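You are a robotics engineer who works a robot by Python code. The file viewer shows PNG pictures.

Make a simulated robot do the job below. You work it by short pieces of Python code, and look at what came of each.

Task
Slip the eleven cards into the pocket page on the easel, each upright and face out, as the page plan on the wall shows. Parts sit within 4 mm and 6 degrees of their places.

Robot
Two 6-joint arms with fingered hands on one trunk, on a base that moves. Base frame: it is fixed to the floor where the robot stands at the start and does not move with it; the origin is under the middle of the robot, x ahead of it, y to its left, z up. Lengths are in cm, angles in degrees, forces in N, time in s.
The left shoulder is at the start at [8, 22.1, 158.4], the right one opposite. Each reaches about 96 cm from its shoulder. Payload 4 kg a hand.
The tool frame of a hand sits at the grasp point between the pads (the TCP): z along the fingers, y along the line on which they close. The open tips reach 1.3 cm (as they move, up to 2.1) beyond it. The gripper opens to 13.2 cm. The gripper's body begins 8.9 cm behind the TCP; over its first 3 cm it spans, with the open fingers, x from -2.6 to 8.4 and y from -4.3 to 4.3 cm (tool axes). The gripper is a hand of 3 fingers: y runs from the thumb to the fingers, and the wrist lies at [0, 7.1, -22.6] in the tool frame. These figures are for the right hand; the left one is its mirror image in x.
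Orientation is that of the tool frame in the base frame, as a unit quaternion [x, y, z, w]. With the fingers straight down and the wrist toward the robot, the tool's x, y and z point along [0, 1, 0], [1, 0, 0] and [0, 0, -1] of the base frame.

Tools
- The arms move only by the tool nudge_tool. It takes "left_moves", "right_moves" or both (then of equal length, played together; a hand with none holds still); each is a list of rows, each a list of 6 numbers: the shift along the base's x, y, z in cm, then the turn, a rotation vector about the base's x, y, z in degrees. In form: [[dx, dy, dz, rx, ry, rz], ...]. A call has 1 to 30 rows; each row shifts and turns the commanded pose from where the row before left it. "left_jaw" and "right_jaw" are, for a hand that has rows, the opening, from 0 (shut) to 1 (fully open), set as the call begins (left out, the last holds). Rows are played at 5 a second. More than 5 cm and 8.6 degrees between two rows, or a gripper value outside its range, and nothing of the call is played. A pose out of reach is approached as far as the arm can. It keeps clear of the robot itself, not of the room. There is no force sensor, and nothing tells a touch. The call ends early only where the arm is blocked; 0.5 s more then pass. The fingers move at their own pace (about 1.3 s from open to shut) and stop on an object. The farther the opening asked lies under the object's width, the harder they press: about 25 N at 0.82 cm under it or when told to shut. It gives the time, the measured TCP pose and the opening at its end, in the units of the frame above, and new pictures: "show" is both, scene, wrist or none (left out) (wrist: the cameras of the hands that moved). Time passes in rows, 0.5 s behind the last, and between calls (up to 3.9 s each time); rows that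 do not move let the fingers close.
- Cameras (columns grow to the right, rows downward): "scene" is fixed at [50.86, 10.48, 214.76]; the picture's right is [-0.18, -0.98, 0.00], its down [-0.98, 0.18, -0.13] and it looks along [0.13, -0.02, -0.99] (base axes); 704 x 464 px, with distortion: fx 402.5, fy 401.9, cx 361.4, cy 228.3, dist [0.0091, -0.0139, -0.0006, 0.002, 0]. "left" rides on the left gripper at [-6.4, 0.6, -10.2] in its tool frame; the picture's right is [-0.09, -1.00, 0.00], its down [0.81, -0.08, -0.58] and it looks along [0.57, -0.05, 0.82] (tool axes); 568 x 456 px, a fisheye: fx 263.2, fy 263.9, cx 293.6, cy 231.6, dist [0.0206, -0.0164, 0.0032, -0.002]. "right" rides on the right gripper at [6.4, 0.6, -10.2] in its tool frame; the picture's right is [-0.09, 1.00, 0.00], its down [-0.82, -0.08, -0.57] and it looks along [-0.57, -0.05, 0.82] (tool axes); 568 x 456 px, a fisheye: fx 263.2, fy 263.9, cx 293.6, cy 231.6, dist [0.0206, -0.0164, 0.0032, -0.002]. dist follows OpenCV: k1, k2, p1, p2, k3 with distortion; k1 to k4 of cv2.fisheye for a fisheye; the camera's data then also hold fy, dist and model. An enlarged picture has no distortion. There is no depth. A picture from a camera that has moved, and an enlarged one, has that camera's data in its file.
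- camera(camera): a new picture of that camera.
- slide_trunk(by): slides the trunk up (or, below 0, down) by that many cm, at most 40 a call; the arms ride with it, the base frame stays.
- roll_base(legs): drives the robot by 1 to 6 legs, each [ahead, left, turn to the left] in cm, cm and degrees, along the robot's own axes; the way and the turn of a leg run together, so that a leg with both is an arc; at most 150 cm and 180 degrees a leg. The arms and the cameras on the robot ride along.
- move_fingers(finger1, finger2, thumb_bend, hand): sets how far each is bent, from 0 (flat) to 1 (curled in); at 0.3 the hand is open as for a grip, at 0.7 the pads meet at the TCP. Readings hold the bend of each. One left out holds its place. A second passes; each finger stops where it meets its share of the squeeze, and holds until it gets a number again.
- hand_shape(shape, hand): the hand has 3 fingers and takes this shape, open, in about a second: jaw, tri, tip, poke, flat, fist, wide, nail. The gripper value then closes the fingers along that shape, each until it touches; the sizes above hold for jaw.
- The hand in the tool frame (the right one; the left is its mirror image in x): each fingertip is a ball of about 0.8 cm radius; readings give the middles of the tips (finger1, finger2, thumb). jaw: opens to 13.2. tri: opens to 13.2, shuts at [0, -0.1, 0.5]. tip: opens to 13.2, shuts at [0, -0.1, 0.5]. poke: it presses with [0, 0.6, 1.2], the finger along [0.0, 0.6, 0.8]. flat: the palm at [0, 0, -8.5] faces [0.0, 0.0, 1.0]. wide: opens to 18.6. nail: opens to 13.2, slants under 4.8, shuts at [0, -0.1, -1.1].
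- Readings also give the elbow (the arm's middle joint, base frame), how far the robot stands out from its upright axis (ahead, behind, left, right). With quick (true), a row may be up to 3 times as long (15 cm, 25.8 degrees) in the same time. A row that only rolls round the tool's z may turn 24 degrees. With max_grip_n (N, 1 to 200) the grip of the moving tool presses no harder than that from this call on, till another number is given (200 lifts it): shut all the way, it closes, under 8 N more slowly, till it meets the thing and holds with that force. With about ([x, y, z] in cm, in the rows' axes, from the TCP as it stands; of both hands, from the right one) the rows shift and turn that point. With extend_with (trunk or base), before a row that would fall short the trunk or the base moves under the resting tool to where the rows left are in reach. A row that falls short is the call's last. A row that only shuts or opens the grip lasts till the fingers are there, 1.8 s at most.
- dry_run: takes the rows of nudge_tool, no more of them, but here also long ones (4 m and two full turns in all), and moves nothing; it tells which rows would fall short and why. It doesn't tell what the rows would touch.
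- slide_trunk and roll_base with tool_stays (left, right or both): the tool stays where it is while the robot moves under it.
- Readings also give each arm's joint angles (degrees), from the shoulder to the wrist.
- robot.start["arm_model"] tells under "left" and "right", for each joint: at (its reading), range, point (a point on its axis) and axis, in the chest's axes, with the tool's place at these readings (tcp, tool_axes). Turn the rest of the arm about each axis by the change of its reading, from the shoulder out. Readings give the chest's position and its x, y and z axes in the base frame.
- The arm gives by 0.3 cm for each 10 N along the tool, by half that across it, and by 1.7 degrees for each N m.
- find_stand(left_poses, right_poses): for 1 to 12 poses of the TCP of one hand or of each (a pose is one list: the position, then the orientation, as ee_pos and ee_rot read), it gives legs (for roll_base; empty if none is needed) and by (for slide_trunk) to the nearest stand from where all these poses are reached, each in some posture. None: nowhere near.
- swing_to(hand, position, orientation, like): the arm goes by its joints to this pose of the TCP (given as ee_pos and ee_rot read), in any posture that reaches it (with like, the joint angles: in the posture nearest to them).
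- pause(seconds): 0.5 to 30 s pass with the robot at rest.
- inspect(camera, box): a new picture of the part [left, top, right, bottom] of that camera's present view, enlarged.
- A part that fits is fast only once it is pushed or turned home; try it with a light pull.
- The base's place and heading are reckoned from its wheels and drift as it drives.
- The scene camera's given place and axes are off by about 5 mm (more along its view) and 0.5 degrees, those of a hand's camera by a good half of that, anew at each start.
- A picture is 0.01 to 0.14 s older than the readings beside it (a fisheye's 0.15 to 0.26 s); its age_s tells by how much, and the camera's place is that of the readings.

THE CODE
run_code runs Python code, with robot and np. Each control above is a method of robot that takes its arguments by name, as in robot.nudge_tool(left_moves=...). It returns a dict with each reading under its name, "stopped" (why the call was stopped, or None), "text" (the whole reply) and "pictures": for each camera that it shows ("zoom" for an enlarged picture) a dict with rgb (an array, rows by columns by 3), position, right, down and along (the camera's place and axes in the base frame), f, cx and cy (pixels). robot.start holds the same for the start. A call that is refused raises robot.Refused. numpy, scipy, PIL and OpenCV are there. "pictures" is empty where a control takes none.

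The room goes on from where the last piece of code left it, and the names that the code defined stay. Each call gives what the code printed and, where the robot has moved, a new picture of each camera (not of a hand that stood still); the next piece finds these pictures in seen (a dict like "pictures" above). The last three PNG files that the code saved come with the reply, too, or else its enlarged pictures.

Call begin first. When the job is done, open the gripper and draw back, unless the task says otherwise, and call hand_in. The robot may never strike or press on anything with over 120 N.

Request:
begin()

```text
The code runs in /workdir/runs/start0.
clock: 0.0
left_ee_pos: [44.12, 59.47, 98.45]
left_ee_rot: [0.707, 0.707, -0.001, 0.001]
left_gripper_width: 13.2
left_shape: jaw
left_bend: [0.3, 0.3, 0.3]
left_fingertips: [[-1.22, 7.38, 0.53], [1.24, 7.43, 0.47], [0.05, -7.53, 0.41]]
left_joint angles: [40.9, 32.2, 0.0, 51.9, -27.3, -113.7, -45.3]
left_elbow: [25.47, 37.03, 128.63]
right_ee_pos: [61.29, -15.28, 98.64]
right_ee_rot: [0.707, 0.707, -0.002, 0.0]
right_gripper_width: 13.19
right_shape: jaw
right_bend: [0.3, 0.3, 0.3]
right_fingertips: [[1.2, 7.39, 0.52], [-1.19, 7.36, 0.52], [-0.02, -7.48, 0.41]]
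right_joint angles: [-6.3, 42.4, 0.0, 33.9, 4.5, -115.9, 6.8]
right_elbow: [35.7, -19.03, 133.2]
trunk travel left (down, up): [-83.6, 0.4]
robot x, y, heading: [-0.26, 0.02, 0.2]
stands out: [74.2, 29.0, 65.0, 29.8]
chest position: [0.46, 0.2, 158.33]
chest axes: [[1.0, 0.0, -0.0032], [0.0, 1.0, -0.0012], [0.0032, 0.0012, 1.0]]
at 0 s; pictures: scene, right, left
```

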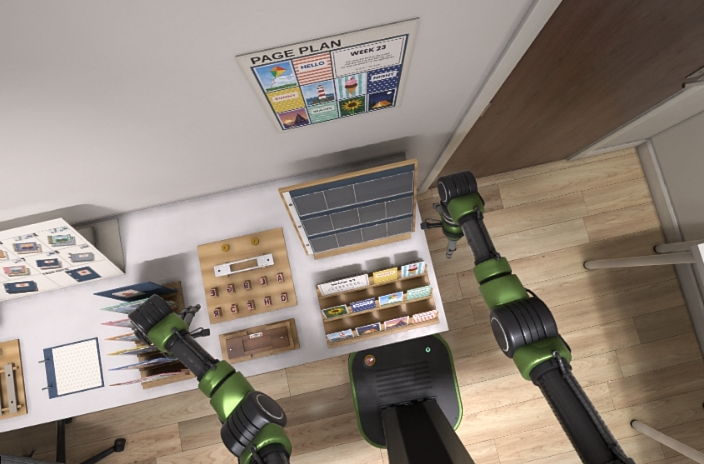

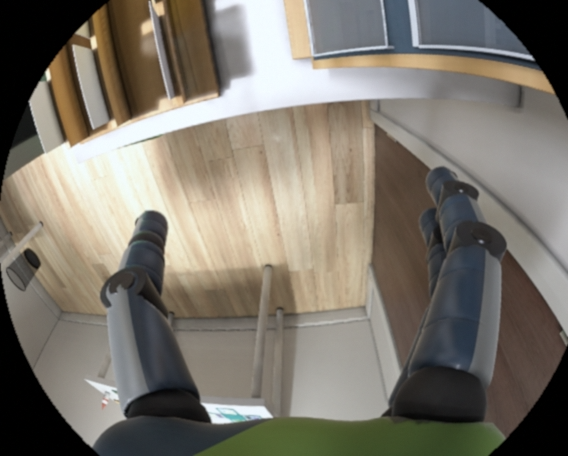

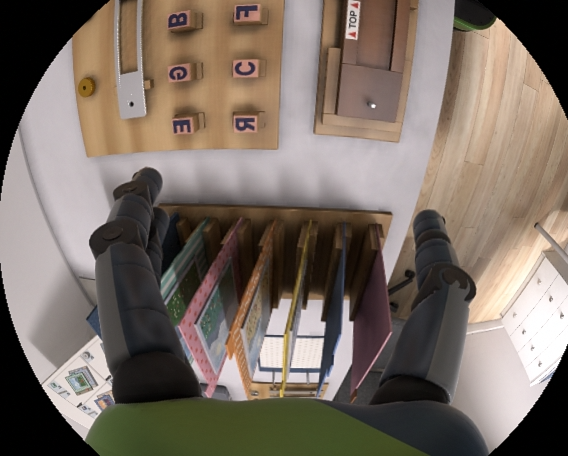

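```python
import numpy as np, cv2
from PIL import Image
print(robot.start.keys())
print(robot.start['arm_model'])
for k,v in robot.start['pictures'].items():
    print(k,{a:(b if a!='rgb' else b.shape) for a,b in v.items()})
def save(p,name):
    Image.fromarray(p['rgb']).save(name)
r=robot.inspect(camera='scene',box=[230,10,430,142]); zplan=r['pictures']['zoom']; save(zplan,'plan.png')
print({a:(b if a!='rgb' else b.shape) for a,b in zplan.items()})
r=robot.inspect(camera='scene',box=[270,150,430,270]); zeasel=r['pictures']['zoom']; save(zeasel,'easel.png')
r=robot.inspect(camera='scene',box=[305,250,455,355]); zrack=r['pictures']['zoom']; save(zrack,'rack.png')
print(r['text'])
```

```text
dict_keys(['stopped', 'text', 'clock', 'left_ee_pos', 'left_ee_rot', 'left_gripper_width', 'left_shape', 'left_bend', 'left_fingertips', 'left_joint angles', 'left_elbow', 'right_ee_pos', 'right_ee_rot', 'right_gripper_width', 'right_shape', 'right_bend', 'right_fingertips', 'right_joint angles', 'right_elbow', 'trunk travel left (down, up)', 'robot x, y, heading', 'stands out', 'chest position', 'chest axes', 'pictures', 'arm_model'])
{'left': {'at': [40.88, 32.15, 0.0, 51.89, -27.27, -113.73, -45.32], 'range': [[-107.0, 107.0], [-66.0, 124.0], [0.0, 0.0], [2.0, 147.0], [-164.0, 164.0], [-115.0, 115.0], [-172.0, 172.0]], 'point': [[7.47, 21.88, 10.42], [7.5, 21.9, 0.06], [12.06, 25.82, -9.44], [25.11, 37.09, -29.59], [33.06, 43.97, -34.47], [50.56, 59.11, -36.81], [46.09, 59.11, -42.19]], 'axis': [[-0.0032, -0.0012, 1.0], [0.6545, -0.7561, 0.0012], [0.0, 0.0, 0.0], [0.6545, -0.7561, 0.0012], [-0.7523, -0.6511, 0.1005], [0.5473, -0.7026, -0.4548], [0.6385, -0.0008, 0.7696]], 'slides': [False, False, False, False, False, False, False], 'tcp': [43.61, 59.13, -59.41], 'tool_axes': [[-0.0001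, 1.0, 0.0011], [1.0, 0.0001, 0.0056], [0.0056, 0.0011, -1.0]]}, 'right': {'at': [-6.34, 42.35, 0.0, 33.86, 4.52, -115.86, 6.84], 'range': [[-107.0, 107.0], [-66.0, 124.0], [0.0, 0.0], [2.0, 147.0], [-164.0, 164.0], [-115.0, 115.0], [-172.0, 172.0]], 'point': [[7.47, -22.28, 10.37], [7.5, -22.27, 0.01], [15.06, -21.42, -8.28], [35.47, -19.14, -25.05], [45.16, -18.06, -31.31], [67.62, -15.56, -36.78], [63.15, -15.55, -42.17]], 'axis': [[0.0032, 0.0012, -1.0], [0.1104, -0.9939, -0.0008], [0.0, 0.0, 0.0], [0.1104, -0.9939, -0.0008], [0.966, 0.1075, -0.2351], [0.0917, -0.9928, -0.0775], [-0.6389, 0.0011, -0.7693]], 'slides': [False, False, False, False, False, False, False], 'tcp': [60.67, -15.53, -59.38], 'tool_axes': [[-0.0001, 1.0, 0.0014], [1.0, 0.0, 0.0051], [0.0051, 0.0014, -1.0]]}}
scene {'position': array([ 50.86,  10.48, 214.76]), 'right': array([-0.1792, -0.9838,  0.    ]), 'down': array([-0.9754,  0.1777, -0.1304]), 'along': array([ 0.1283, -0.0234, -0.9915]), 'f': 402.5, 'cx': 361.4, 'cy': 228.3, 'fy': 401.9, 'dist': array([ 0.0091, -0.0139, -0.0006,  0.002 ,  0.    ]), 'model': 'radial', 'age_s': 0.045, 'rgb': (464, 704, 3)}
right {'position': array([ 61.88,  -8.84, 108.71]), 'right': array([ 0.9959, -0.0909, -0.0025]), 'down': array([-0.0729, -0.8146,  0.5755]), 'along': array([-0.0542, -0.5729, -0.8179]), 'f': 263.2, 'cx': 293.6, 'cy': 231.6, 'fy': 263.9, 'dist': array([ 0.0206, -0.0164,  0.0032, -0.002 ]), 'model': 'fisheye', 'age_s': 0.211, 'rgb': (456, 568, 3)}
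left {'position': array([ 44.76,  52.88, 108.66]), 'right': array([-9.956e-01, -9.400e-02, -3.000e-04]), 'down': array([-0.0772,  0.8154,  0.5737]), 'along': array([-0.0537,  0.5712, -0.8191]), 'f': 263.2, 'cx': 293.6, 'cy': 231.6, 'fy': 263.9, 'dist': array([ 0.0206, -0.0164,  0.0032, -0.002 ]), 'model': 'fisheye', 'age_s': 0.181, 'rgb': (456, 568, 3)}
{'position': array([ 50.86,  10.48, 214.76]), 'right': array([-0.1792, -0.9838,  0.    ]), 'down': array([-0.9754,  0.1777, -0.1304]), 'along': array([ 0.1283, -0.0234, -0.9915]), 'f': 1404.3, 'cx': 462.1, 'cy': 761.8, 'age_s': 0.045, 'rgb': (461, 704, 3)}
4.38 times; it has an f, cx and cy of its own
at 0 s; pictures: plan.png, easel.png, rack.png
```

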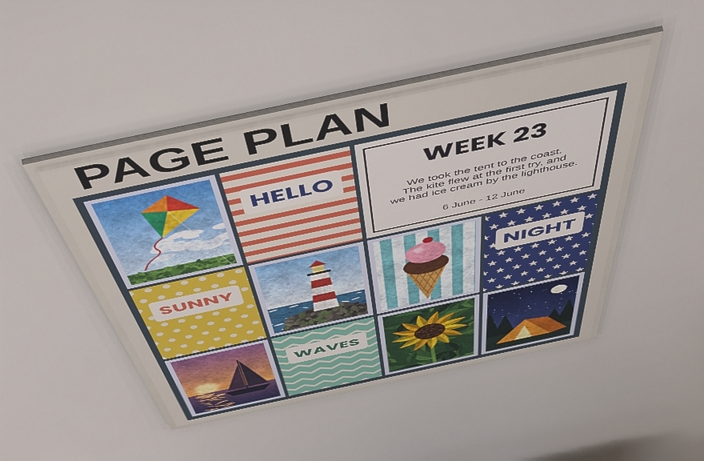

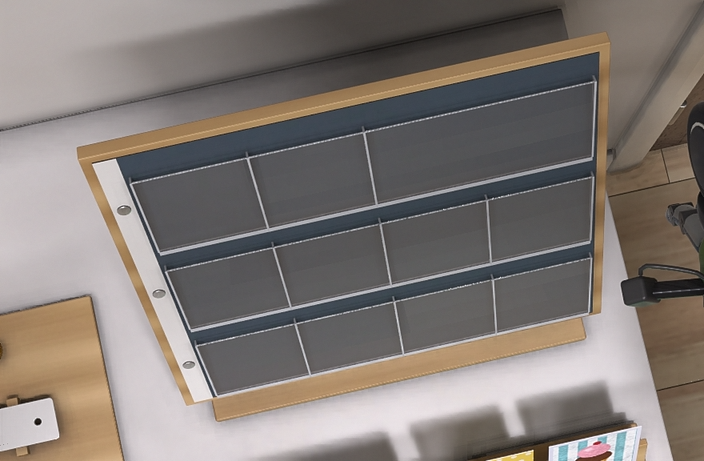

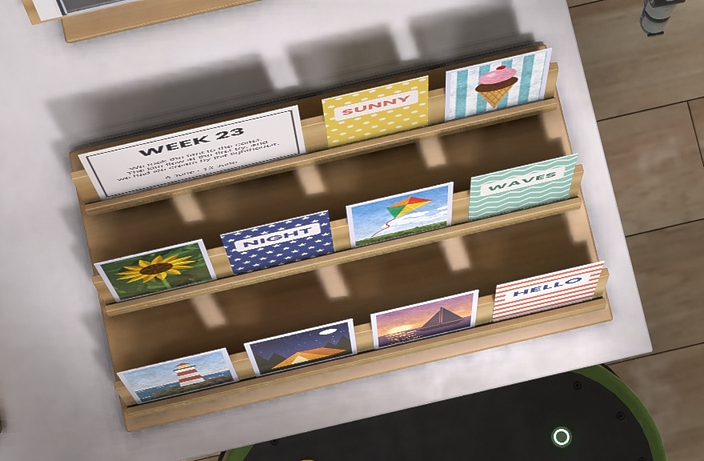

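```python
r=robot.inspect(camera='right',box=[20,0,240,176]); save(r['pictures']['zoom'],'a.png'); z1=r['pictures']['zoom']
print({a:(b if a!='rgb' else b.shape) for a,b in z1.items()})
r=robot.inspect(camera='right',box=[270,0,540,120]); save(r['pictures']['zoom'],'b.png'); z2=r['pictures']['zoom']
print({a:(b if a!='rgb' else b.shape) for a,b in z2.items()})
r=robot.inspect(camera='scene',box=[275,175,365,265]); save(r['pictures']['zoom'],'c.png'); z3=r['pictures']['zoom']
print({a:(b if a!='rgb' else b.shape) for a,b in z3.items()})
```

```text
{'position': array([ 61.88,  -8.84, 108.71]), 'right': array([ 0.9959, -0.0909, -0.0025]), 'down': array([-0.0729, -0.8146,  0.5755]), 'along': array([-0.0542, -0.5729, -0.8179]), 'f': 293.6, 'cx': 629.3, 'cy': 629.3, 'age_s': 0.211, 'rgb': (568, 568, 3)}
{'position': array([ 61.88,  -8.84, 108.71]), 'right': array([ 0.9959, -0.0909, -0.0025]), 'down': array([-0.0729, -0.8146,  0.5755]), 'along': array([-0.0542, -0.5729, -0.8179]), 'f': 250.6, 'cx': 30.4, 'cy': 537.3, 'age_s': 0.211, 'rgb': (568, 568, 3)}
{'position': array([ 50.86,  10.48, 214.76]), 'right': array([-0.1792, -0.9838,  0.    ]), 'down': array([-0.9754,  0.1777, -0.1304]), 'along': array([ 0.1283, -0.0234, -0.9915]), 'f': 2057.8, 'cx': 563.7, 'cy': 272.7, 'age_s': 0.045, 'rgb': (461, 704, 3)}
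at 0 s; pictures: a.png, b.png, c.png
```

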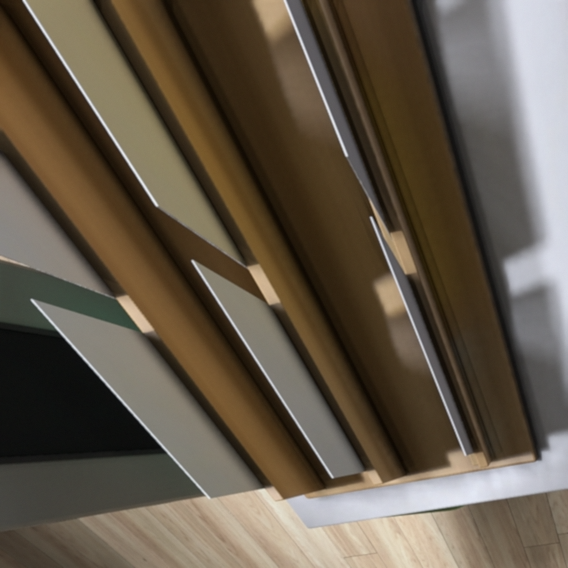

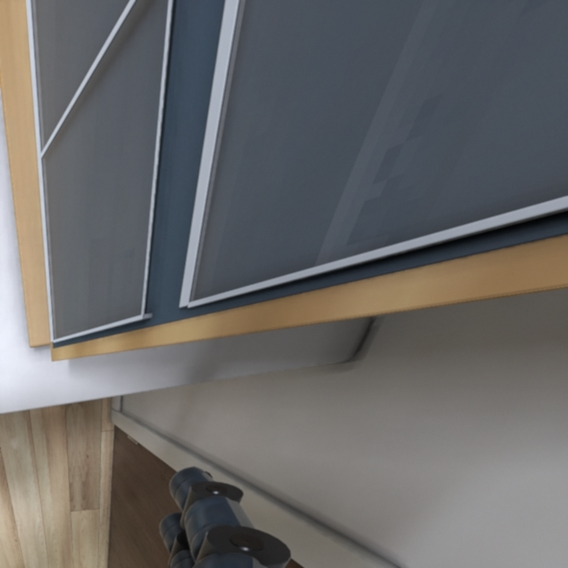

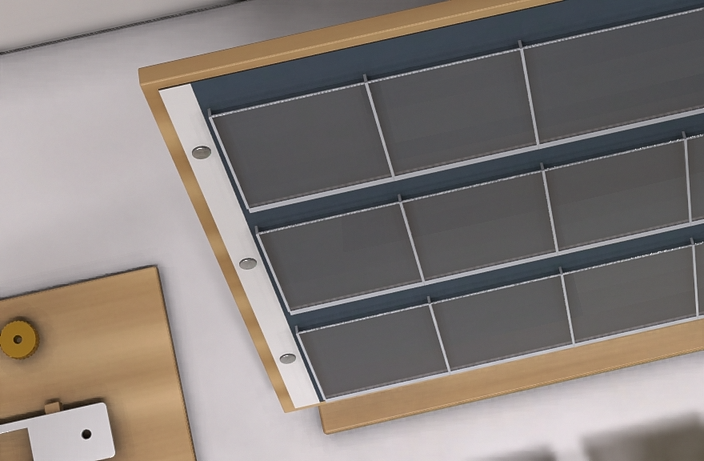

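```python
from scipy.spatial.transform import Rotation as Rot, Slerp
from scipy.optimize import least_squares
np.set_printoptions(precision=3,suppress=True,linewidth=160)
A=np.array
def unit(v): v=A(v,float); return v/np.linalg.norm(v)
def camR(p): return np.stack([p['right'],p['down'],p['along']],1)
def pix2cam(p,uv):
    uv=np.atleast_2d(A(uv,float))
    K=A([[p['f'],0,p['cx']],[0,p.get('fy',p['f']),p['cy']],[0,0,1.]])
    m=p.get('model')
    if m=='fisheye':
        x=(uv[:,0]-K[0,2])/K[0,0]; y=(uv[:,1]-K[1,2])/K[1,1]; td=np.hypot(x,y); th=td.copy(); k=p['dist']
        for _ in range(20): th=td/(1+k[0]*th**2+k[1]*th**4+k[2]*th**6+k[3]*th**8)
        s=np.sin(th)/np.maximum(td,1e-9)
        return np.stack([x*s,y*s,np.cos(th)],1)
    if m=='radial':
        n=cv2.undistortPoints(uv.reshape(-1,1,2),K,A(p['dist'],float)).reshape(-1,2)
    else: n=np.stack([(uv[:,0]-K[0,2])/K[0,0],(uv[:,1]-K[1,2])/K[1,1]],1)
    d=np.c_[n,np.ones(len(n))]; return d/np.linalg.norm(d,axis=1,keepdims=True)
def cam2pix(p,c):
    c=np.atleast_2d(c); m=p.get('model'); fx=p['f']; fy=p.get('fy',fx)
    if m=='fisheye':
        r=np.hypot(c[:,0],c[:,1]); th=np.arctan2(r,c[:,2]); k=p['dist']
        td=th*(1+k[0]*th**2+k[1]*th**4+k[2]*th**6+k[3]*th**8); s=td/np.maximum(r,1e-9)
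        x=c[:,0]*s;y=c[:,1]*s
    else:
        x=c[:,0]/c[:,2];y=c[:,1]/c[:,2]
        if m=='radial':
            k1,k2,p1,p2,k3=p['dist']; r2=x*x+y*y; f=1+k1*r2+k2*r2**2+k3*r2**3
            x,y=x*f+2*p1*x*y+p2*(r2+2*x*x), y*f+p1*(r2+2*y*y)+2*p2*x*y
    return np.stack([fx*x+p['cx'],fy*y+p['cy']],1)
def rays(p,uv): return pix2cam(p,uv)@camR(p).T
def proj(p,X): return cam2pix(p,(np.atleast_2d(A(X,float))-p['position'])@camR(p))
def onplane(p,uv,p0,n):
    d=rays(p,uv); t=((A(p0)-p['position'])@A(n))/(d@A(n)); return p['position']+d*t[:,None]
def tri(obs):
    M=np.zeros((3,3));b=np.zeros(3);L=[]
    for p,uv in obs:
        d=unit(rays(p,uv)[0]); P=np.eye(3)-np.outer(d,d); M+=P;b+=P@p['position'];L.append((P,p['position']))
    X=np.linalg.solve(M,b); return X,A([np.linalg.norm(P@(X-c)) for P,c in L])
S0=robot.start['pictures']
# ice cream card top right corner, waves top right, hello top right ; table corner
print('icecream TR',tri([(zrack,[551,48]),(z1,[468,454])]))
print('icecream TL',tri([(zrack,[444,70]),(z1,[371,217])]))
print('waves TR',tri([(zrack,[577,153]),(z1,[333,477])]))
print('waves TL',tri([(zrack,[468,177]),(z1,[192,261])]))
print('hello TR',tri([(zrack,[605,261]),(z1,[209,497])]))
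print('hello TL',tri([(zrack,[494,285]),(z1,[32,300])]))
print('table corner',tri([(zrack,[653,353]),(z1,[305,527])]))
print('row3 mouth R',tri([(zeasel,[591,259]),(z2,[144,317])]))
print('row3 bottom R',tri([(zeasel,[590,313]),(z2,[53,341])]))
print('row2 bottom R',tri([(zeasel,[592,240]),(z2,[188,306])]))
print('board bottom R',tri([(zeasel,[601,312]),(z2,[52,360])]))
```

```text
icecream TR (array([53.465, -9.618, 91.372]), array([0.241, 0.241]))
icecream TL (array([53.263, -2.122, 91.874]), array([0.046, 0.046]))
waves TR (array([45.993, -9.954, 91.45 ]), array([0.209, 0.209]))
waves TL (array([45.733, -2.363, 91.586]), array([0.045, 0.045]))
hello TR (array([ 38.436, -10.323,  91.377]), array([0.263, 0.263]))
hello TL (array([38.226, -2.688, 91.476]), array([0.068, 0.068]))
table corner (array([ 30.04 , -14.408,  80.108]), array([0.251, 0.251]))
row3 mouth R (array([66.722, -7.888, 95.129]), array([0.143, 0.143]))
row3 bottom R (array([63.284, -7.962, 89.068]), array([0.031, 0.031]))
row2 bottom R (array([67.946, -7.94 , 96.314]), array([0.286, 0.286]))
board bottom R (array([63.219, -8.915, 88.755]), array([0.016, 0.016]))
at 0 s; pictures: none, as the robot has not moved
```

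```python
AM=robot.start['arm_model']
ST=dict(robot.start)
def upd(r):
    for k,v in r.items():
        if k not in('pictures','text'): ST[k]=v
    if r.get('stopped'): print('STOPPED:',r['stopped'])
    return r
def fk(h,q,full=False):
    m=AM[h]; R=np.eye(3); t=np.zeros(3); pts=[]
    for i in range(7):
        pts.append(R@A(m['point'][i])+t)
        if i==2: continue
        Ri=Rot.from_rotvec(unit(m['axis'][i])*np.radians(q[i]-m['at'][i])).as_matrix(); p=A(m['point'][i])
        t=t+R@(p-Ri@p); R=R@Ri
    C=A(ST['chest axes']).T; c=A(ST['chest position'])
    P=C@(R@A(m['tcp'])+t)+c; RR=C@R@A(m['tool_axes']).T
    if full: return P,RR,A(pts)@C.T+c
    return P,RR
def ik(h,P,R,n=25,q0=None,seed=0):
    rg=A(AM[h]['range']); idx=[0,1,3,4,5,6]; rng=np.random.default_rng(seed); sols=[]
    def f(x):
        q=np.zeros(7);q[idx]=x; p,r=fk(h,q)
        return np.r_[p-P,30*Rot.from_matrix(r@R.T).as_rotvec()]
    for k in range(n):
        x0=rng.uniform(rg[idx,0],rg[idx,1]) if (k or q0 is None) else np.clip(A(q0)[idx],rg[idx,0]+.01,rg[idx,1]-.01)
        s=least_squares(f,x0,bounds=(rg[idx,0],rg[idx,1]),max_nfev=60)
        if s.cost<1e-3:
            q=np.zeros(7);q[idx]=s.x
            if not any(np.abs(q-o).max()<3 for o in sols): sols.append(q)
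    return sols
def pose(h): return A(ST[h+'_ee_pos']),Rot.from_quat(ST[h+'_ee_rot']).as_matrix()
for h in('left','right'): print(fk(h,ST[h+'_joint angles']),pose(h))
def Ry(a): return Rot.from_euler('y',a,degrees=True).as_matrix()
def Rz(a): return Rot.from_euler('z',a,degrees=True).as_matrix()
def Rx(a): return Rot.from_euler('x',a,degrees=True).as_matrix()
RD=A([[0,-1,0],[-1,0,0],[0,0,-1.]]).T  # fingers toward robot, thumb away
for P,t in [([38,-6,90.5],15),([38,20,90.5],15),([53,-6,90.5],15),([53,18,90.5],15),([67,-4,102],0),([67,21,102],0),([76,0,117],0),([76,21,117],0)]:
    for h in('right','left'):
        print(P,h,[np.round(q).tolist() for q in ik(h,A(P),Ry(t)@RD,n=8)])
```

```text
(array([43.911, 59.329, 98.759]), array([[-0.   ,  1.   ,  0.003],
       [ 1.   ,  0.   ,  0.001],
       [ 0.001,  0.003, -1.   ]])) (array([44.12, 59.47, 98.45]), array([[ 0.   ,  1.   ,  0.   ],
       [ 1.   ,  0.   , -0.003],
       [-0.003,  0.   , -1.   ]]))
(array([ 61.005, -15.434,  98.843]), array([[-0.   ,  1.   ,  0.003],
       [ 1.   , -0.   ,  0.   ],
       [ 0.   ,  0.003, -1.   ]])) (array([ 61.29, -15.28,  98.64]), array([[-0.   ,  1.   , -0.003],
       [ 1.   , -0.   , -0.003],
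       [-0.003, -0.003, -1.   ]]))
[38, -6, 90.5] right []
[38, -6, 90.5] left [[-44.0, 5.0, 0.0, 80.0, 161.0, 67.0, 49.0]]
[38, 20, 90.5] right [[-55.0, 24.0, 0.0, 53.0, 157.0, 64.0, 63.0]]
[38, 20, 90.5] left []
[53, -6, 90.5] right []
[53, -6, 90.5] left [[-33.0, 26.0, 0.0, 49.0, 164.0, 55.0, 39.0]]
[53, 18, 90.5] right []
[53, 18, 90.5] left []
[67, -4, 102] right []
[67, -4, 102] left [[-27.0, 34.0, 0.0, 54.0, 159.0, 53.0, 34.0]]
[67, 21, 102] right []
[67, 21, 102] left []
[76, 0, 117] right []
[76, 0, 117] left []
[76, 21, 117] right []
[76, 21, 117] left []
at 0 s; pictures: none, as the robot has not moved
```

```python
def ik2(h,P,R):
    rg=A(AM[h]['range']); idx=[0,1,3,4,5,6]; sols=[]
    def f(x):
        q=np.zeros(7);q[idx]=x; p,r=fk(h,q)
        return np.r_[p-P,30*Rot.from_matrix(r@R.T).as_rotvec()]
    for q4,q5,q6 in[(0,-50,150),(0,-50,-150),(0,-50,0),(150,50,0),(-150,50,0),(0,50,0)]:
        s=least_squares(f,[0,20,60,q4,q5,q6],max_nfev=80)
        if s.cost<1e-3:
            q=np.zeros(7);q[idx]=(s.x+180)%360-180
            if q[3]<0: continue
            if not any(np.abs(q-o).max()<3 for o in sols): sols.append(q)
    return [(np.round(q).astype(int).tolist(),'ok' if np.all((q>=rg[:,0])&(q<=rg[:,1])) else 'X') for q in sols]
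for P,t in [([38,-6,90.5],15),([38,20,90.5],15),([53,-6,90.5],15),([53,18,90.5],15),([67,-4,102],0),([67,21,102],0),([76,-4,117],0),([76,21,117],0),([76,21,122],0)]:
    for h in('right','left'):
        print(P,h,ik2(h,A(P),Ry(t)@RD))
```

```text
[38, -6, 90.5] right [([-29, -7, 0, 92, -13, -64, -147], 'ok'), ([-29, -7, 0, 92, 167, 64, 33], 'X')]
[38, -6, 90.5] left [([-44, 5, 0, 80, -19, -67, -131], 'ok'), ([-44, 5, 0, 80, 161, 67, 49], 'ok')]
[38, 20, 90.5] right [([-55, 24, 0, 53, -23, -64, -117], 'ok'), ([-55, 24, 0, 53, 157, 64, 63], 'ok')]
[38, 20, 90.5] left [([-4, -13, 0, 98, -2, -60, -175], 'X'), ([-4, -13, 0, 98, 178, 60, 5], 'X')]
[53, -6, 90.5] right [([-20, 16, 0, 65, -10, -58, -156], 'ok'), ([-20, 16, 0, 65, 170, 58, 24], 'X')]
[53, -6, 90.5] left [([-33, 26, 0, 49, -16, -55, -141], 'ok'), ([-33, 26, 0, 49, 164, 55, 39], 'ok')]
[53, 18, 90.5] right []
[53, 18, 90.5] left [([-5, 11, 0, 72, -3, -58, -174], 'X'), ([-5, 11, 0, 72, 177, 58, 6], 'X')]
[67, -4, 102] right [([-19, 28, 0, 65, -15, -55, -156], 'ok'), ([-19, 28, 0, 65, 165, 55, 24], 'X')]
[67, -4, 102] left [([-27, 34, 0, 54, -21, -53, -146], 'ok'), ([-27, 34, 0, 54, 159, 53, 34], 'ok')]
[67, 21, 102] right []
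[67, 21, 102] left [([-1, 22, 0, 74, -1, -56, -179], 'X'), ([-1, 22, 0, 74, 179, 56, 1], 'X')]
[76, -4, 117] right [([-17, 46, 0, 58, -12, -66, -162], 'ok'), ([-17, 46, 0, 58, 168, 66, 18], 'X')]
[76, -4, 117] left [([-23, 52, 0, 46, -17, -62, -154], 'ok'), ([-23, 52, 0, 46, 163, 62, 26], 'ok')]
[76, 21, 117] right []
[76, 21, 117] left [([-1, 41, 0, 68, -1, -68, -179], 'X'), ([-1, 41, 0, 68, 179, 68, 1], 'X')]
[76, 21, 122] right []
[76, 21, 122] left [([-1, 43, 0, 72, -1, -75, -179], 'X'), ([-1, 43, 0, 72, 179, 75, 1], 'X')]
at 0 s; pictures: none, as the robot has not moved
```

```python
import pickle, os
PICS={}
def rows_to(P0,R0,P1,R1,step=3.0,astep=6.0,nmin=1):
    d=A(P1,float)-P0; rv=np.degrees(Rot.from_matrix(R1@R0.T).as_rotvec())
    n=max(nmin,int(np.ceil(np.linalg.norm(d)/step)),int(np.ceil(np.linalg.norm(rv)/astep)))
    return [np.r_[d/n,rv/n].tolist() for _ in range(n)]
def nud(h,rows,jaw=None,**kw):
    r=None
    for i in range(0,len(rows),30):
        a={h+'_moves':rows[i:i+30]}
        if jaw is not None and i==0: a[h+'_jaw']=jaw
        r=upd(robot.nudge_tool(**a,**kw))
        if r.get('stopped'): break
    return r
def err(h,P,R):
    p,r=pose(h); return p-A(P),np.degrees(Rot.from_matrix(r@R.T).as_rotvec())
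def go(h,P,R=None,step=3.0,astep=6.0,jaw=None,quiet=False,**kw):
    p,r0=pose(h); R=r0 if R is None else R
    r=nud(h,rows_to(p,r0,P,R,step,astep),jaw,**kw)
    if not quiet: print(h,'at',pose(h)[0],'err',*err(h,P,R),'q',ST[h+'_joint angles'],'w',ST[h+'_gripper_width'])
    return r
def quat(R): return Rot.from_matrix(R).as_quat().tolist()
def tag(r,p,cam):
    p=dict(p); p['cam']=cam
    if cam in('left','right'): p['hp']=pose(cam); p['tips']=ST[cam+'_fingertips']
    return p
def snap(cam,name=None):
    r=robot.camera(camera=cam); upd(r); p=tag(r,r['pictures'][cam],cam)
    if name: PICS[name]=p
    return p
def zoom(cam,box,name=None,show=True):
    r=robot.inspect(camera=cam,box=[int(round(b)) for b in box]); upd(r); p=tag(r,r['pictures']['zoom'],cam)
    if name:
        PICS[name]=p
        if show: save(p,name+'.png')
    return p
r=go('right',[52,-15,113])
print(r['text'])
print(ik2('right',A([52,-8,113]),RD))
```

```text
right at [ 61.28 -15.23  98.61] err [  9.28  -0.23 -14.39] [0. 0. 0.] q [-6.4, 42.5, 0.0, 33.6, 4.5, -115.8, 6.9] w 13.19
clock: 0.5
left_ee_pos: [44.14, 59.5, 98.42]
left_ee_rot: [0.707, 0.707, -0.002, 0.001]
left_gripper_width: 13.2
left_shape: jaw
left_bend: [0.3, 0.3, 0.3]
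left_fingertips: [[-1.22, 7.38, 0.53], [1.24, 7.43, 0.47], [0.05, -7.53, 0.41]]
left_joint angles: [40.9, 32.3, 0.0, 51.5, -27.2, -113.6, -45.3]
left_elbow: [25.75, 37.44, 128.76]
right_ee_pos: [61.28, -15.23, 98.61]
right_ee_rot: [0.707, 0.707, -0.002, 0.0]
right_gripper_width: 13.19
right_shape: jaw
right_bend: [0.3, 0.3, 0.3]
right_fingertips: [[1.2, 7.39, 0.52], [-1.19, 7.36, 0.52], [-0.02, -7.48, 0.41]]
right_joint angles: [-6.4, 42.5, 0.0, 33.6, 4.5, -115.8, 6.9]
right_elbow: [36.18, -18.68, 133.17]
right hand out of reach, approached as far as the arm can: row 1 (row 1: joint 5 at its end (1 is at the shoulder); short by 2.8 cm and 0.0 degrees)
right joints allow a turn about the tool's z of: [160.0, -180.0]
trunk travel left (down, up): [-83.6, 0.4]
robot x, y, heading: [-0.26, 0.02, 0.2]
stands out: [74.2, 29.0, 65.0, 29.8]
chest position: [0.46, 0.2, 158.33]
chest axes: [[1.0, 0.0, -0.0032], [0.0, 1.0, -0.0012], [0.0032, 0.0012, 1.0]]
[([-21, 7, 0, 114, -13, -82, -162], 'ok'), ([-21, 7, 0, 114, 167, 82, 18], 'X')]
at 0 s; pictures: scene
```

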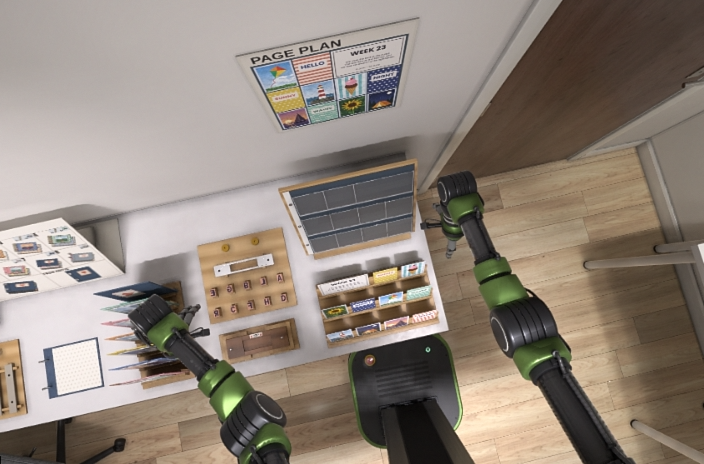

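```python
p,R=pose('right')
r=go('right',[58,-24,104],Ry(-25)@R)
r=go('right',[56,-26,116],Ry(-45)@R)
print(r['text'][-700:])
```

```text
right at [ 61.38 -15.5   98.53] err [ 3.38  8.5  -5.47] [-0. 25.  0.] q [-6.3, 42.7, 0.0, 33.2, 4.4, -115.6, 6.7] w 13.19
right at [ 61.41 -15.29  98.61] err [  5.41  10.71 -17.39] [-0.154 44.514 -0.063] q [-6.3, 42.2, 0.0, 34.2, 4.3, -115.8, 6.9] w 13.19

right_gripper_width: 13.19
right_shape: jaw
right_bend: [0.3, 0.3, 0.3]
right_fingertips: [[1.2, 7.39, 0.52], [-1.19, 7.36, 0.52], [-0.02, -7.48, 0.41]]
right_joint angles: [-6.3, 42.2, 0.0, 34.2, 4.3, -115.8, 6.9]
right_elbow: [35.85, -18.78, 133.23]
right hand out of reach, approached as far as the arm can: row 1 (row 1: joint 5 at its end (1 is at the shoulder); short by 2.6 cm and 5.0 degrees)
right joints allow a turn about the tool's z of: [160.0, -180.0]
trunk travel left (down, up): [-83.6, 0.4]
robot x, y, heading: [-0.26, 0.02, 0.2]
stands out: [74.2, 29.0, 65.0, 29.8]
chest position: [0.45, 0.2, 158.33]
chest axes: [[1.0, 0.0, -0.0031], [0.0, 1.0, -0.0012], [0.0031, 0.0012, 1.0]]
at 2 s; pictures: scene
```

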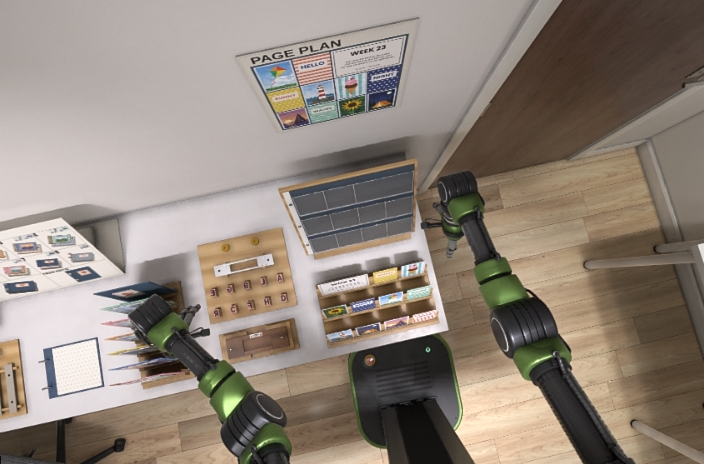

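```python
class Short(Exception): pass
def nud(h,rows,jaw=None,**kw):
    r=None
    for i in range(0,len(rows),30):
        a={h+'_moves':rows[i:i+30]}
        if jaw is not None and i==0: a[h+'_jaw']=jaw
        r=upd(robot.nudge_tool(**a,**kw))
        if r.get('stopped') or 'out of reach' in r['text'] or 'blocked' in r['text']:
            print(r['text']); raise Short()
    return r
def jrows(h,q0,q1,step=3.0,astep=6.0):
    q0=A(q0,float);q1=A(q1,float)
    for n in range(1,200):
        ps=[fk(h,q0+(q1-q0)*i/n) for i in range(n+1)]
        rows=[np.r_[b[0]-a[0],np.degrees(Rot.from_matrix(b[1]@a[1].T).as_rotvec())] for a,b in zip(ps,ps[1:])]
        if max(np.linalg.norm(r[:3]) for r in rows)<=step and max(np.linalg.norm(r[3:]) for r in rows)<=astep: break
    return [r.tolist() for r in rows],ps
def jgo(h,q1,**kw):
    rows,ps=jrows(h,ST[h+'_joint angles'],q1); r=nud(h,rows,**kw)
    print(h,'at',pose(h)[0],'q',ST[h+'_joint angles']); return r
q=A(ST['right_joint angles'])
qa=q.copy(); qa[0]=12; qa[5]=-108
qb=A([12,15,0,95,0,-80,0.]); qc=A([12,15,0,95,0,-70,-140.])
for a,b in((q,qa),(qa,qb),(qb,qc)):
    rows,ps=jrows('right',a,b); print(len(rows),A([p[0] for p in ps[::3]]+[ps[-1][0]]))
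```

```text
7 [[ 61.021 -15.53   98.781]
 [ 62.746 -22.864  98.419]
 [ 63.454 -30.556  98.135]
 [ 63.452 -33.175  98.057]]
11 [[ 63.452 -33.175  98.057]
 [ 68.198 -34.398  99.866]
 [ 71.427 -35.294 104.332]
 [ 72.635 -35.729 111.194]
 [ 72.112 -35.707 116.892]]
24 [[ 72.112 -35.707 116.892]
 [ 72.632 -33.023 117.088]
 [ 72.437 -30.446 116.844]
 [ 71.601 -28.226 116.179]
 [ 70.254 -26.579 115.157]
 [ 68.568 -25.667 113.887]
 [ 66.74  -25.585 112.506]
 [ 64.975 -26.347 111.175]
 [ 63.465 -27.888 110.058]
 [ 63.465 -27.888 110.058]]
at 2 s; pictures: none, as the robot has not moved
```

```python
jgo('right',qa)
jgo('right',[12,0,0,108,0,-85,0.])
jgo('right',[5,0,0,112,0,-75,-140.])
print(pose('right'))
```

```text
right at [ 63.74 -33.    98.03] q [12.1, 41.8, 0.0, 35.1, 4.6, -108.2, 6.7]
right at [ 61.17 -33.41 111.43] q [12.0, -0.1, 0.0, 108.6, -0.4, -85.8, 0.1]
right at [ 53.18 -20.11 108.29] q [4.9, 0.0, 0.0, 111.8, -0.3, -74.6, -139.9]
(array([ 53.18, -20.11, 108.29]), array([[-0.58 , -0.808,  0.105],
       [-0.718,  0.568,  0.402],
       [-0.385,  0.158, -0.91 ]]))
at 13 s; pictures: scene, right
```

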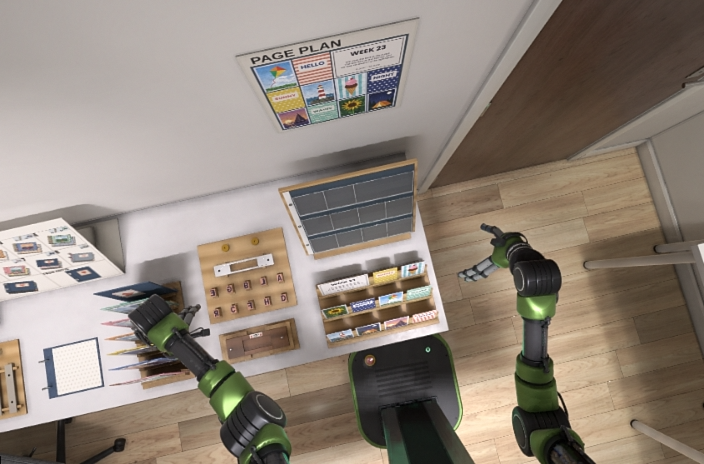

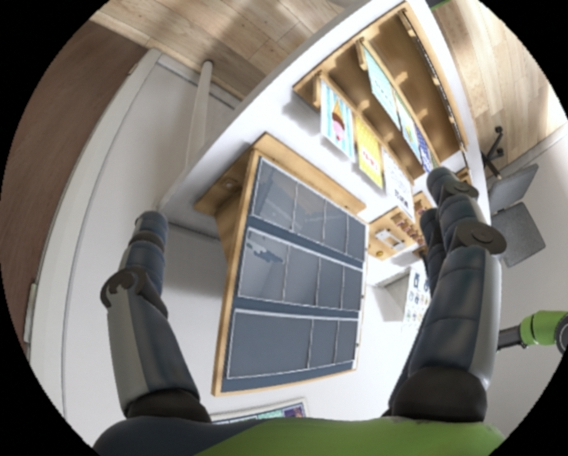

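```python
snap('right','R1')
zoom('right',[205,130,385,400],'R1e')
zoom('right',[225,195,305,275],'R1m')
zoom('right',[285,0,475,200],'R1r')
```

```text
at 13 s; pictures: R1e.png, R1m.png, R1r.png
```

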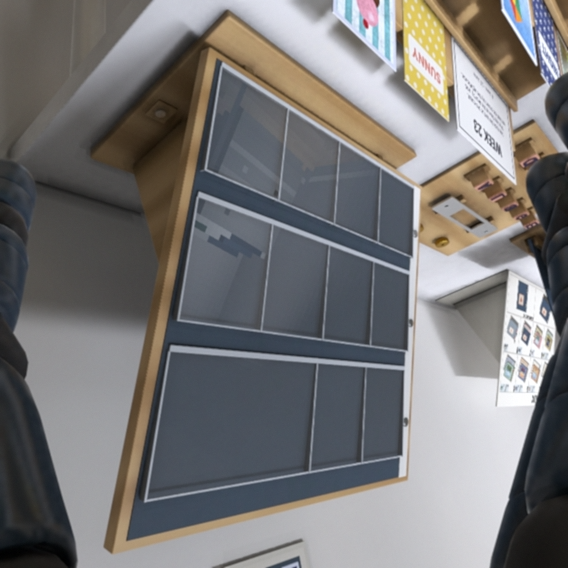

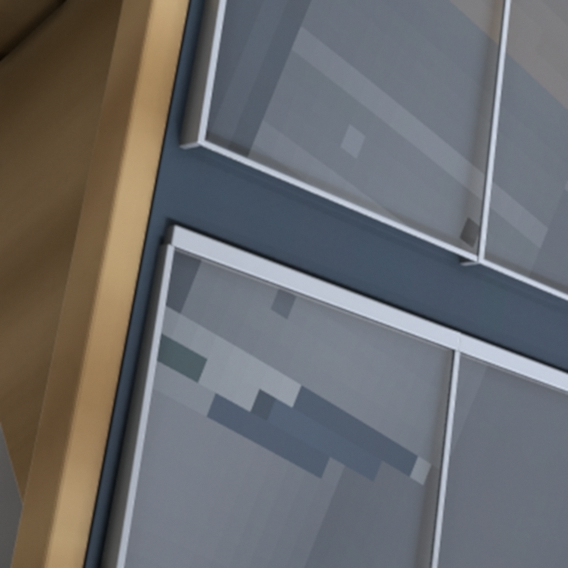

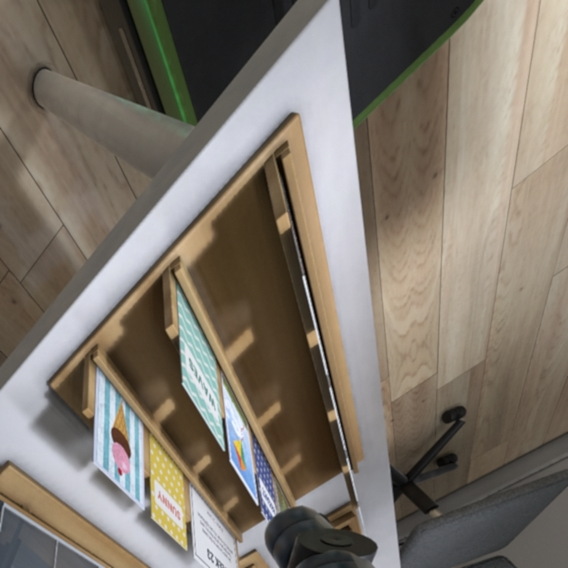

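```python
e=PICS['R1e']
pts={'r3 mouth R':([591,259],[207,170]),'r3 m 3':([493,279],[277,197]),'r3 m2':([395,301],[334,221]),'r3 m1':([296,323],[379,240]),'r3 mouth L':([197,346],[411,256]),
'r2 mouth R':([593,176],[179,319]),'r2 m3':([488,199],[262,330]),'r2 m2':([382,223],[323,338]),'r2 m1':([274,247],[371,345]),'r2 mouth L':([166,271],[407,349]),
'r1 mouth R':([595,81],[147,499]),'r1 m2':([364,132],[309,470]),'r1 m1':([248,157],[362,461]),'r1 mouth L':([131,182],[401,456]),
'r3 bot R':([590,312],[223,66]),'r2 bot R':([592,238],[200,196]),'r1 bot R':([593,158],[171,348]),'board TR':([608,42],[111,553]),'board TL':([80,162],[408,479])}
T={}
for k,(a,b) in pts.items():
    T[k],e_=tri([(zeasel,a),(e,b)]); print(k,T[k],e_)
print('table back edge',onplane(S0['scene'],[[120,213],[280,180],[60,226]],[0,0,80],[0,0,1]))
print('table front edge',onplane(S0['scene'],[[447,330],[200,388]],[0,0,80],[0,0,1]))
```

```text
r3 mouth R [66.896 -8.105 93.991] [0.101 0.101]
r3 m 3 [66.748 -0.212 93.458] [0.135 0.135]
r3 m2 [66.33   7.776 93.493] [0.209 0.209]
r3 m1 [65.922 15.802 93.528] [0.289 0.289]
r3 mouth L [65.719 23.741 93.447] [0.091 0.091]
r2 mouth R [ 71.583  -7.9   103.533] [0.199 0.199]
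r2 m3 [ 71.218   0.013 103.5  ] [0.255 0.255]
r2 m2 [ 70.863   7.947 103.415] [0.246 0.246]
r2 m1 [ 70.515  16.012 103.405] [0.25 0.25]
r2 mouth L [ 70.27   24.056 103.16 ] [0.193 0.193]
r1 mouth R [ 76.146  -7.64  113.239] [0.245 0.245]
r1 m2 [ 75.491   8.266 113.085] [0.213 0.213]
r1 m1 [ 75.128  16.26  113.071] [0.282 0.282]
r1 mouth L [ 74.909  24.198 113.159] [0.181 0.181]
r3 bot R [63.515 -8.362 86.055] [0.133 0.133]
r2 bot R [68.138 -8.133 95.66 ] [0.286 0.286]
r1 bot R [ 72.593  -7.892 105.148] [0.192 0.192]
board TR [ 78.119  -8.689 115.48 ] [0.132 0.132]
board TL [ 76.311  26.994 115.337] [0.184 0.184]
table back edge [[ 88.144  87.13   80.   ]
 [ 89.774  31.796  80.   ]
 [ 87.347 107.747  80.   ]]
table front edge [[ 30.304 -14.146  80.   ]
 [ 26.618  67.652  80.   ]]
at 13 s; pictures: none, as the robot has not moved
```

```python
print(ik2('right',A([47,-10,106]),RD))
r=go('right',[47,-10,106],RD,jaw=0.2)
print(ST['right_fingertips'],ST['right_bend'])
snap('right','R2')
```

```text
[([-21, -5, 0, 114, -14, -72, -159], 'ok'), ([-21, -5, 0, 114, 166, 72, 21], 'X')]
right at [ 47.06  -9.9  105.97] err [ 0.06  0.1  -0.03] [-0.243  0.243  0.   ] q [-20.8, -5.1, 0.0, 114.8, -14.0, -72.2, -159.5] w 2.3
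[[1.2, 1.65, 0.26], [-1.17, 1.57, 0.3], [0.01, -1.31, 0.12]] [0.66, 0.66, 0.65]
at 16 s; pictures: scene, right
```

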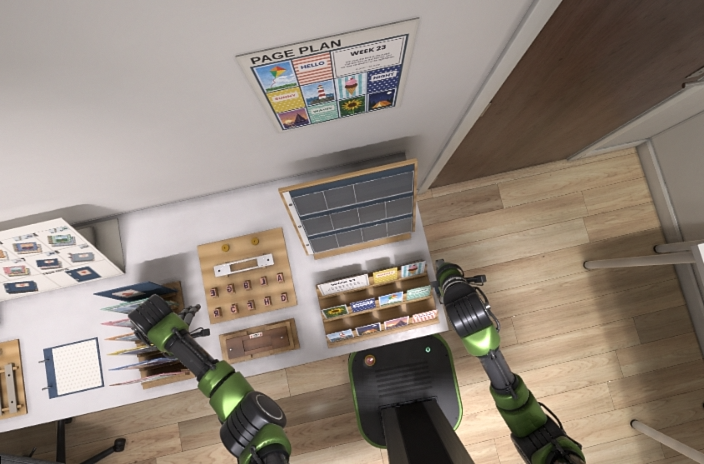

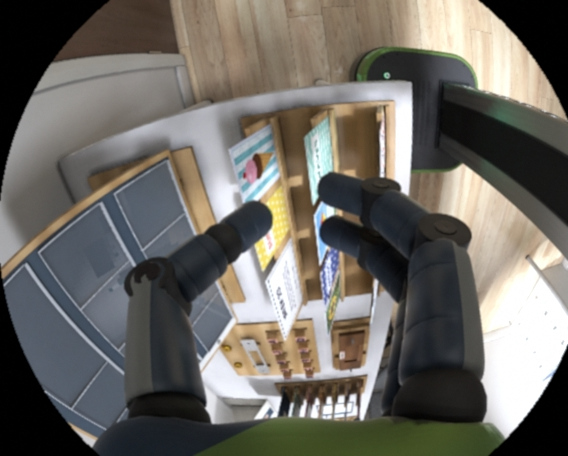

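```python
r=upd(robot.pause(seconds=0.5)); print(ST['right_fingertips'],ST['right_bend'],ST['right_gripper_width'])
zoom('right',[215,85,415,345],'R2r')
def mf(h,f=None,t=None,f2=None):
    a={}
    if f is not None: a['finger1']=f; a['finger2']=f if f2 is None else f2
    if t is not None: a['thumb_bend']=t
    r=upd(robot.move_fingers(hand=h,**a)); return r
for f,t in[(0.3,0.3),(0.5,0.3),(0.6,0.3),(0.7,0.3),(0.75,0.3),(0.8,0.3),(0.85,0.3),(0.9,0.3),(1.0,0.3),(0.3,0.4),(0.3,0.5),(0.3,0.55),(0.3,0.6),(0.3,0.65),(0.3,0.7),(0.3,0.8),(0.3,0.9)]:
    mf('right',f,t); print(f,t,ST['right_bend'],ST['right_fingertips'],ST['right_gripper_width'])
```

```text
[[1.17, 2.13, 0.47], [-1.23, 2.18, 0.54], [0.01, -2.17, 0.42]] [0.62, 0.62, 0.62] 2.66
0.3 0.3 [0.35, 0.35, 0.3] [[1.2, 6.39, 0.63], [-1.21, 6.56, 0.69], [0.03, -7.26, 0.6]] 12.45
0.5 0.3 [0.5, 0.5, 0.29] [[1.16, 4.18, 0.53], [-1.19, 4.2, 0.48], [-0.03, -7.48, 0.45]] 10.28
0.6 0.3 [0.6, 0.6, 0.29] [[1.25, 2.49, 0.5], [-1.21, 2.54, 0.54], [-0.03, -7.48, 0.45]] 8.58
0.7 0.3 [0.7, 0.7, 0.29] [[1.17, 0.81, 0.5], [-1.18, 0.8, 0.55], [-0.03, -7.48, 0.45]] 6.93
0.75 0.3 [0.75, 0.75, 0.29] [[1.2, 0.03, -0.1], [-1.18, -0.04, -0.07], [-0.03, -7.48, 0.45]] 6.09
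0.8 0.3 [0.8, 0.8, 0.29] [[1.21, -0.78, -0.85], [-1.25, -0.77, -0.75], [-0.03, -7.48, 0.45]] 5.46
0.85 0.3 [0.85, 0.85, 0.29] [[1.22, -1.38, -1.63], [-1.14, -1.4, -1.66], [-0.03, -7.48, 0.45]] 5.06
0.9 0.3 [0.9, 0.9, 0.29] [[1.22, -1.93, -2.52], [-1.2, -1.94, -2.47], [-0.03, -7.48, 0.45]] 5.03
1.0 0.3 [1.0, 1.0, 0.29] [[1.24, -2.21, -4.38], [-1.12, -2.22, -4.45], [-0.03, -7.48, 0.45]] 5.8
0.3 0.4 [0.69, 0.69, 0.4] [[1.2, 1.65, -0.48], [-1.18, 1.6, -0.45], [0.02, -5.88, 0.47]] 6.09
0.3 0.5 [0.41, 0.41, 0.5] [[1.25, 5.62, 0.76], [-1.22, 5.59, 0.77], [-0.06, -4.19, 0.44]] 8.36
0.3 0.55 [0.3, 0.3, 0.55] [[1.21, 7.27, 0.6], [-1.15, 7.28, 0.56], [0.01, -3.38, 0.46]] 9.32
0.3 0.6 [0.3, 0.3, 0.6] [[1.2, 7.28, 0.56], [-1.19, 7.3, 0.47], [0.0, -2.59, 0.35]] 8.47
0.3 0.65 [0.3, 0.3, 0.65] [[1.2, 7.28, 0.56], [-1.19, 7.3, 0.47], [-0.03, -1.73, 0.39]] 7.67
0.3 0.7 [0.3, 0.3, 0.7] [[1.2, 7.28, 0.56], [-1.19, 7.3, 0.47], [-0.07, -0.86, 0.32]] 6.81
0.3 0.8 [0.3, 0.3, 0.8] [[1.2, 7.28, 0.56], [-1.19, 7.3, 0.47], [-0.02, 0.57, -0.44]] 5.5
0.3 0.9 [0.3, 0.3, 0.9] [[1.2, 7.28, 0.56], [-1.19, 7.3, 0.47], [-0.03, 1.83, -1.36]] 4.5
at 34 s; pictures: scene, right, R2r.png
```

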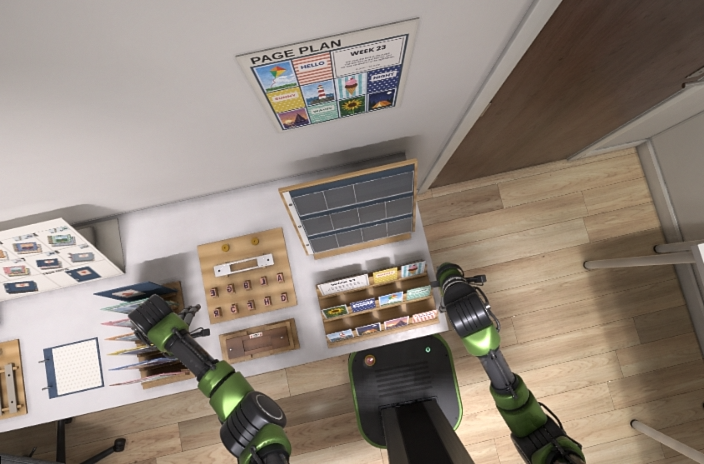

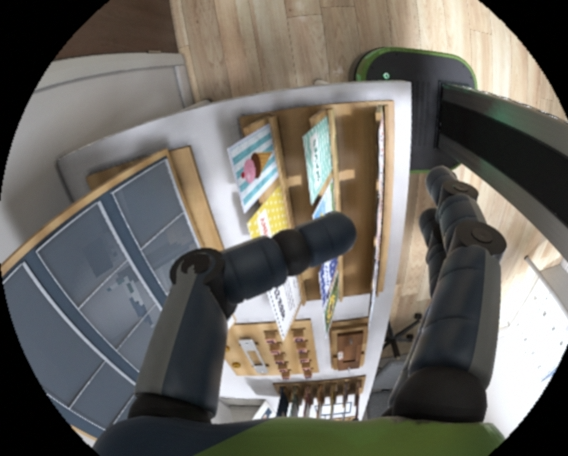

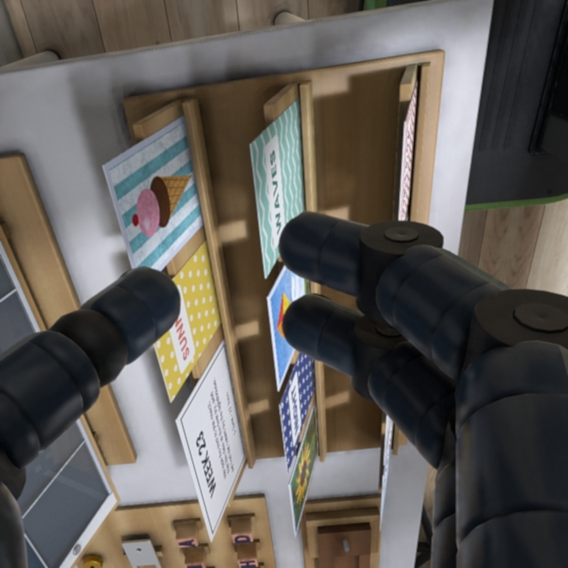

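```python
mf('right',0.3,0.5); mf('right',0.6,0.6)
nud('right',[[0]*6]*6,jaw=0.0); print(ST['right_bend'],ST['right_fingertips'],ST['right_gripper_width'])
p=snap('right','shut'); Image.fromarray(p['rgb']).resize((1136,912),Image.LANCZOS).save('shut.png')
mf('right',0.7,0.58); mf('right',0.76,None); mf('right',None,0.7); print(ST['right_bend'],ST['right_fingertips'],ST['right_gripper_width'])
p=snap('right','asym'); Image.fromarray(p['rgb']).resize((1136,912),Image.LANCZOS).save('asym.png')
def toolcam(p):
    P,R=p['hp']; q=dict(p); q['position']=R.T@(p['position']-P)
    for k in('right','down','along'): q[k]=R.T@p[k]
    return q
tc=toolcam(PICS['shut']); print(tc['position'],tc['right'],tc['down'],tc['along'])
print(proj(tc,PICS['shut']['tips'])*2)
```

```text
[0.73, 0.73, 0.74] [[1.22, 0.13, 0.3], [-1.18, 0.16, 0.23], [0.01, -0.1, 0.07]] 0.03
[0.76, 0.76, 0.7] [[1.18, -0.3, -0.2], [-1.18, -0.22, -0.13], [-0.04, -1.11, 0.51]] 0.1
[  6.329   0.768 -10.178] [-0.095  0.995  0.001] [-0.814 -0.077 -0.577] [-0.574 -0.056  0.817]
[[581.081 379.824]
 [592.206 469.562]
 [576.306 432.525]]
at 42 s; pictures: scene, right, shut.png, asym.png
```

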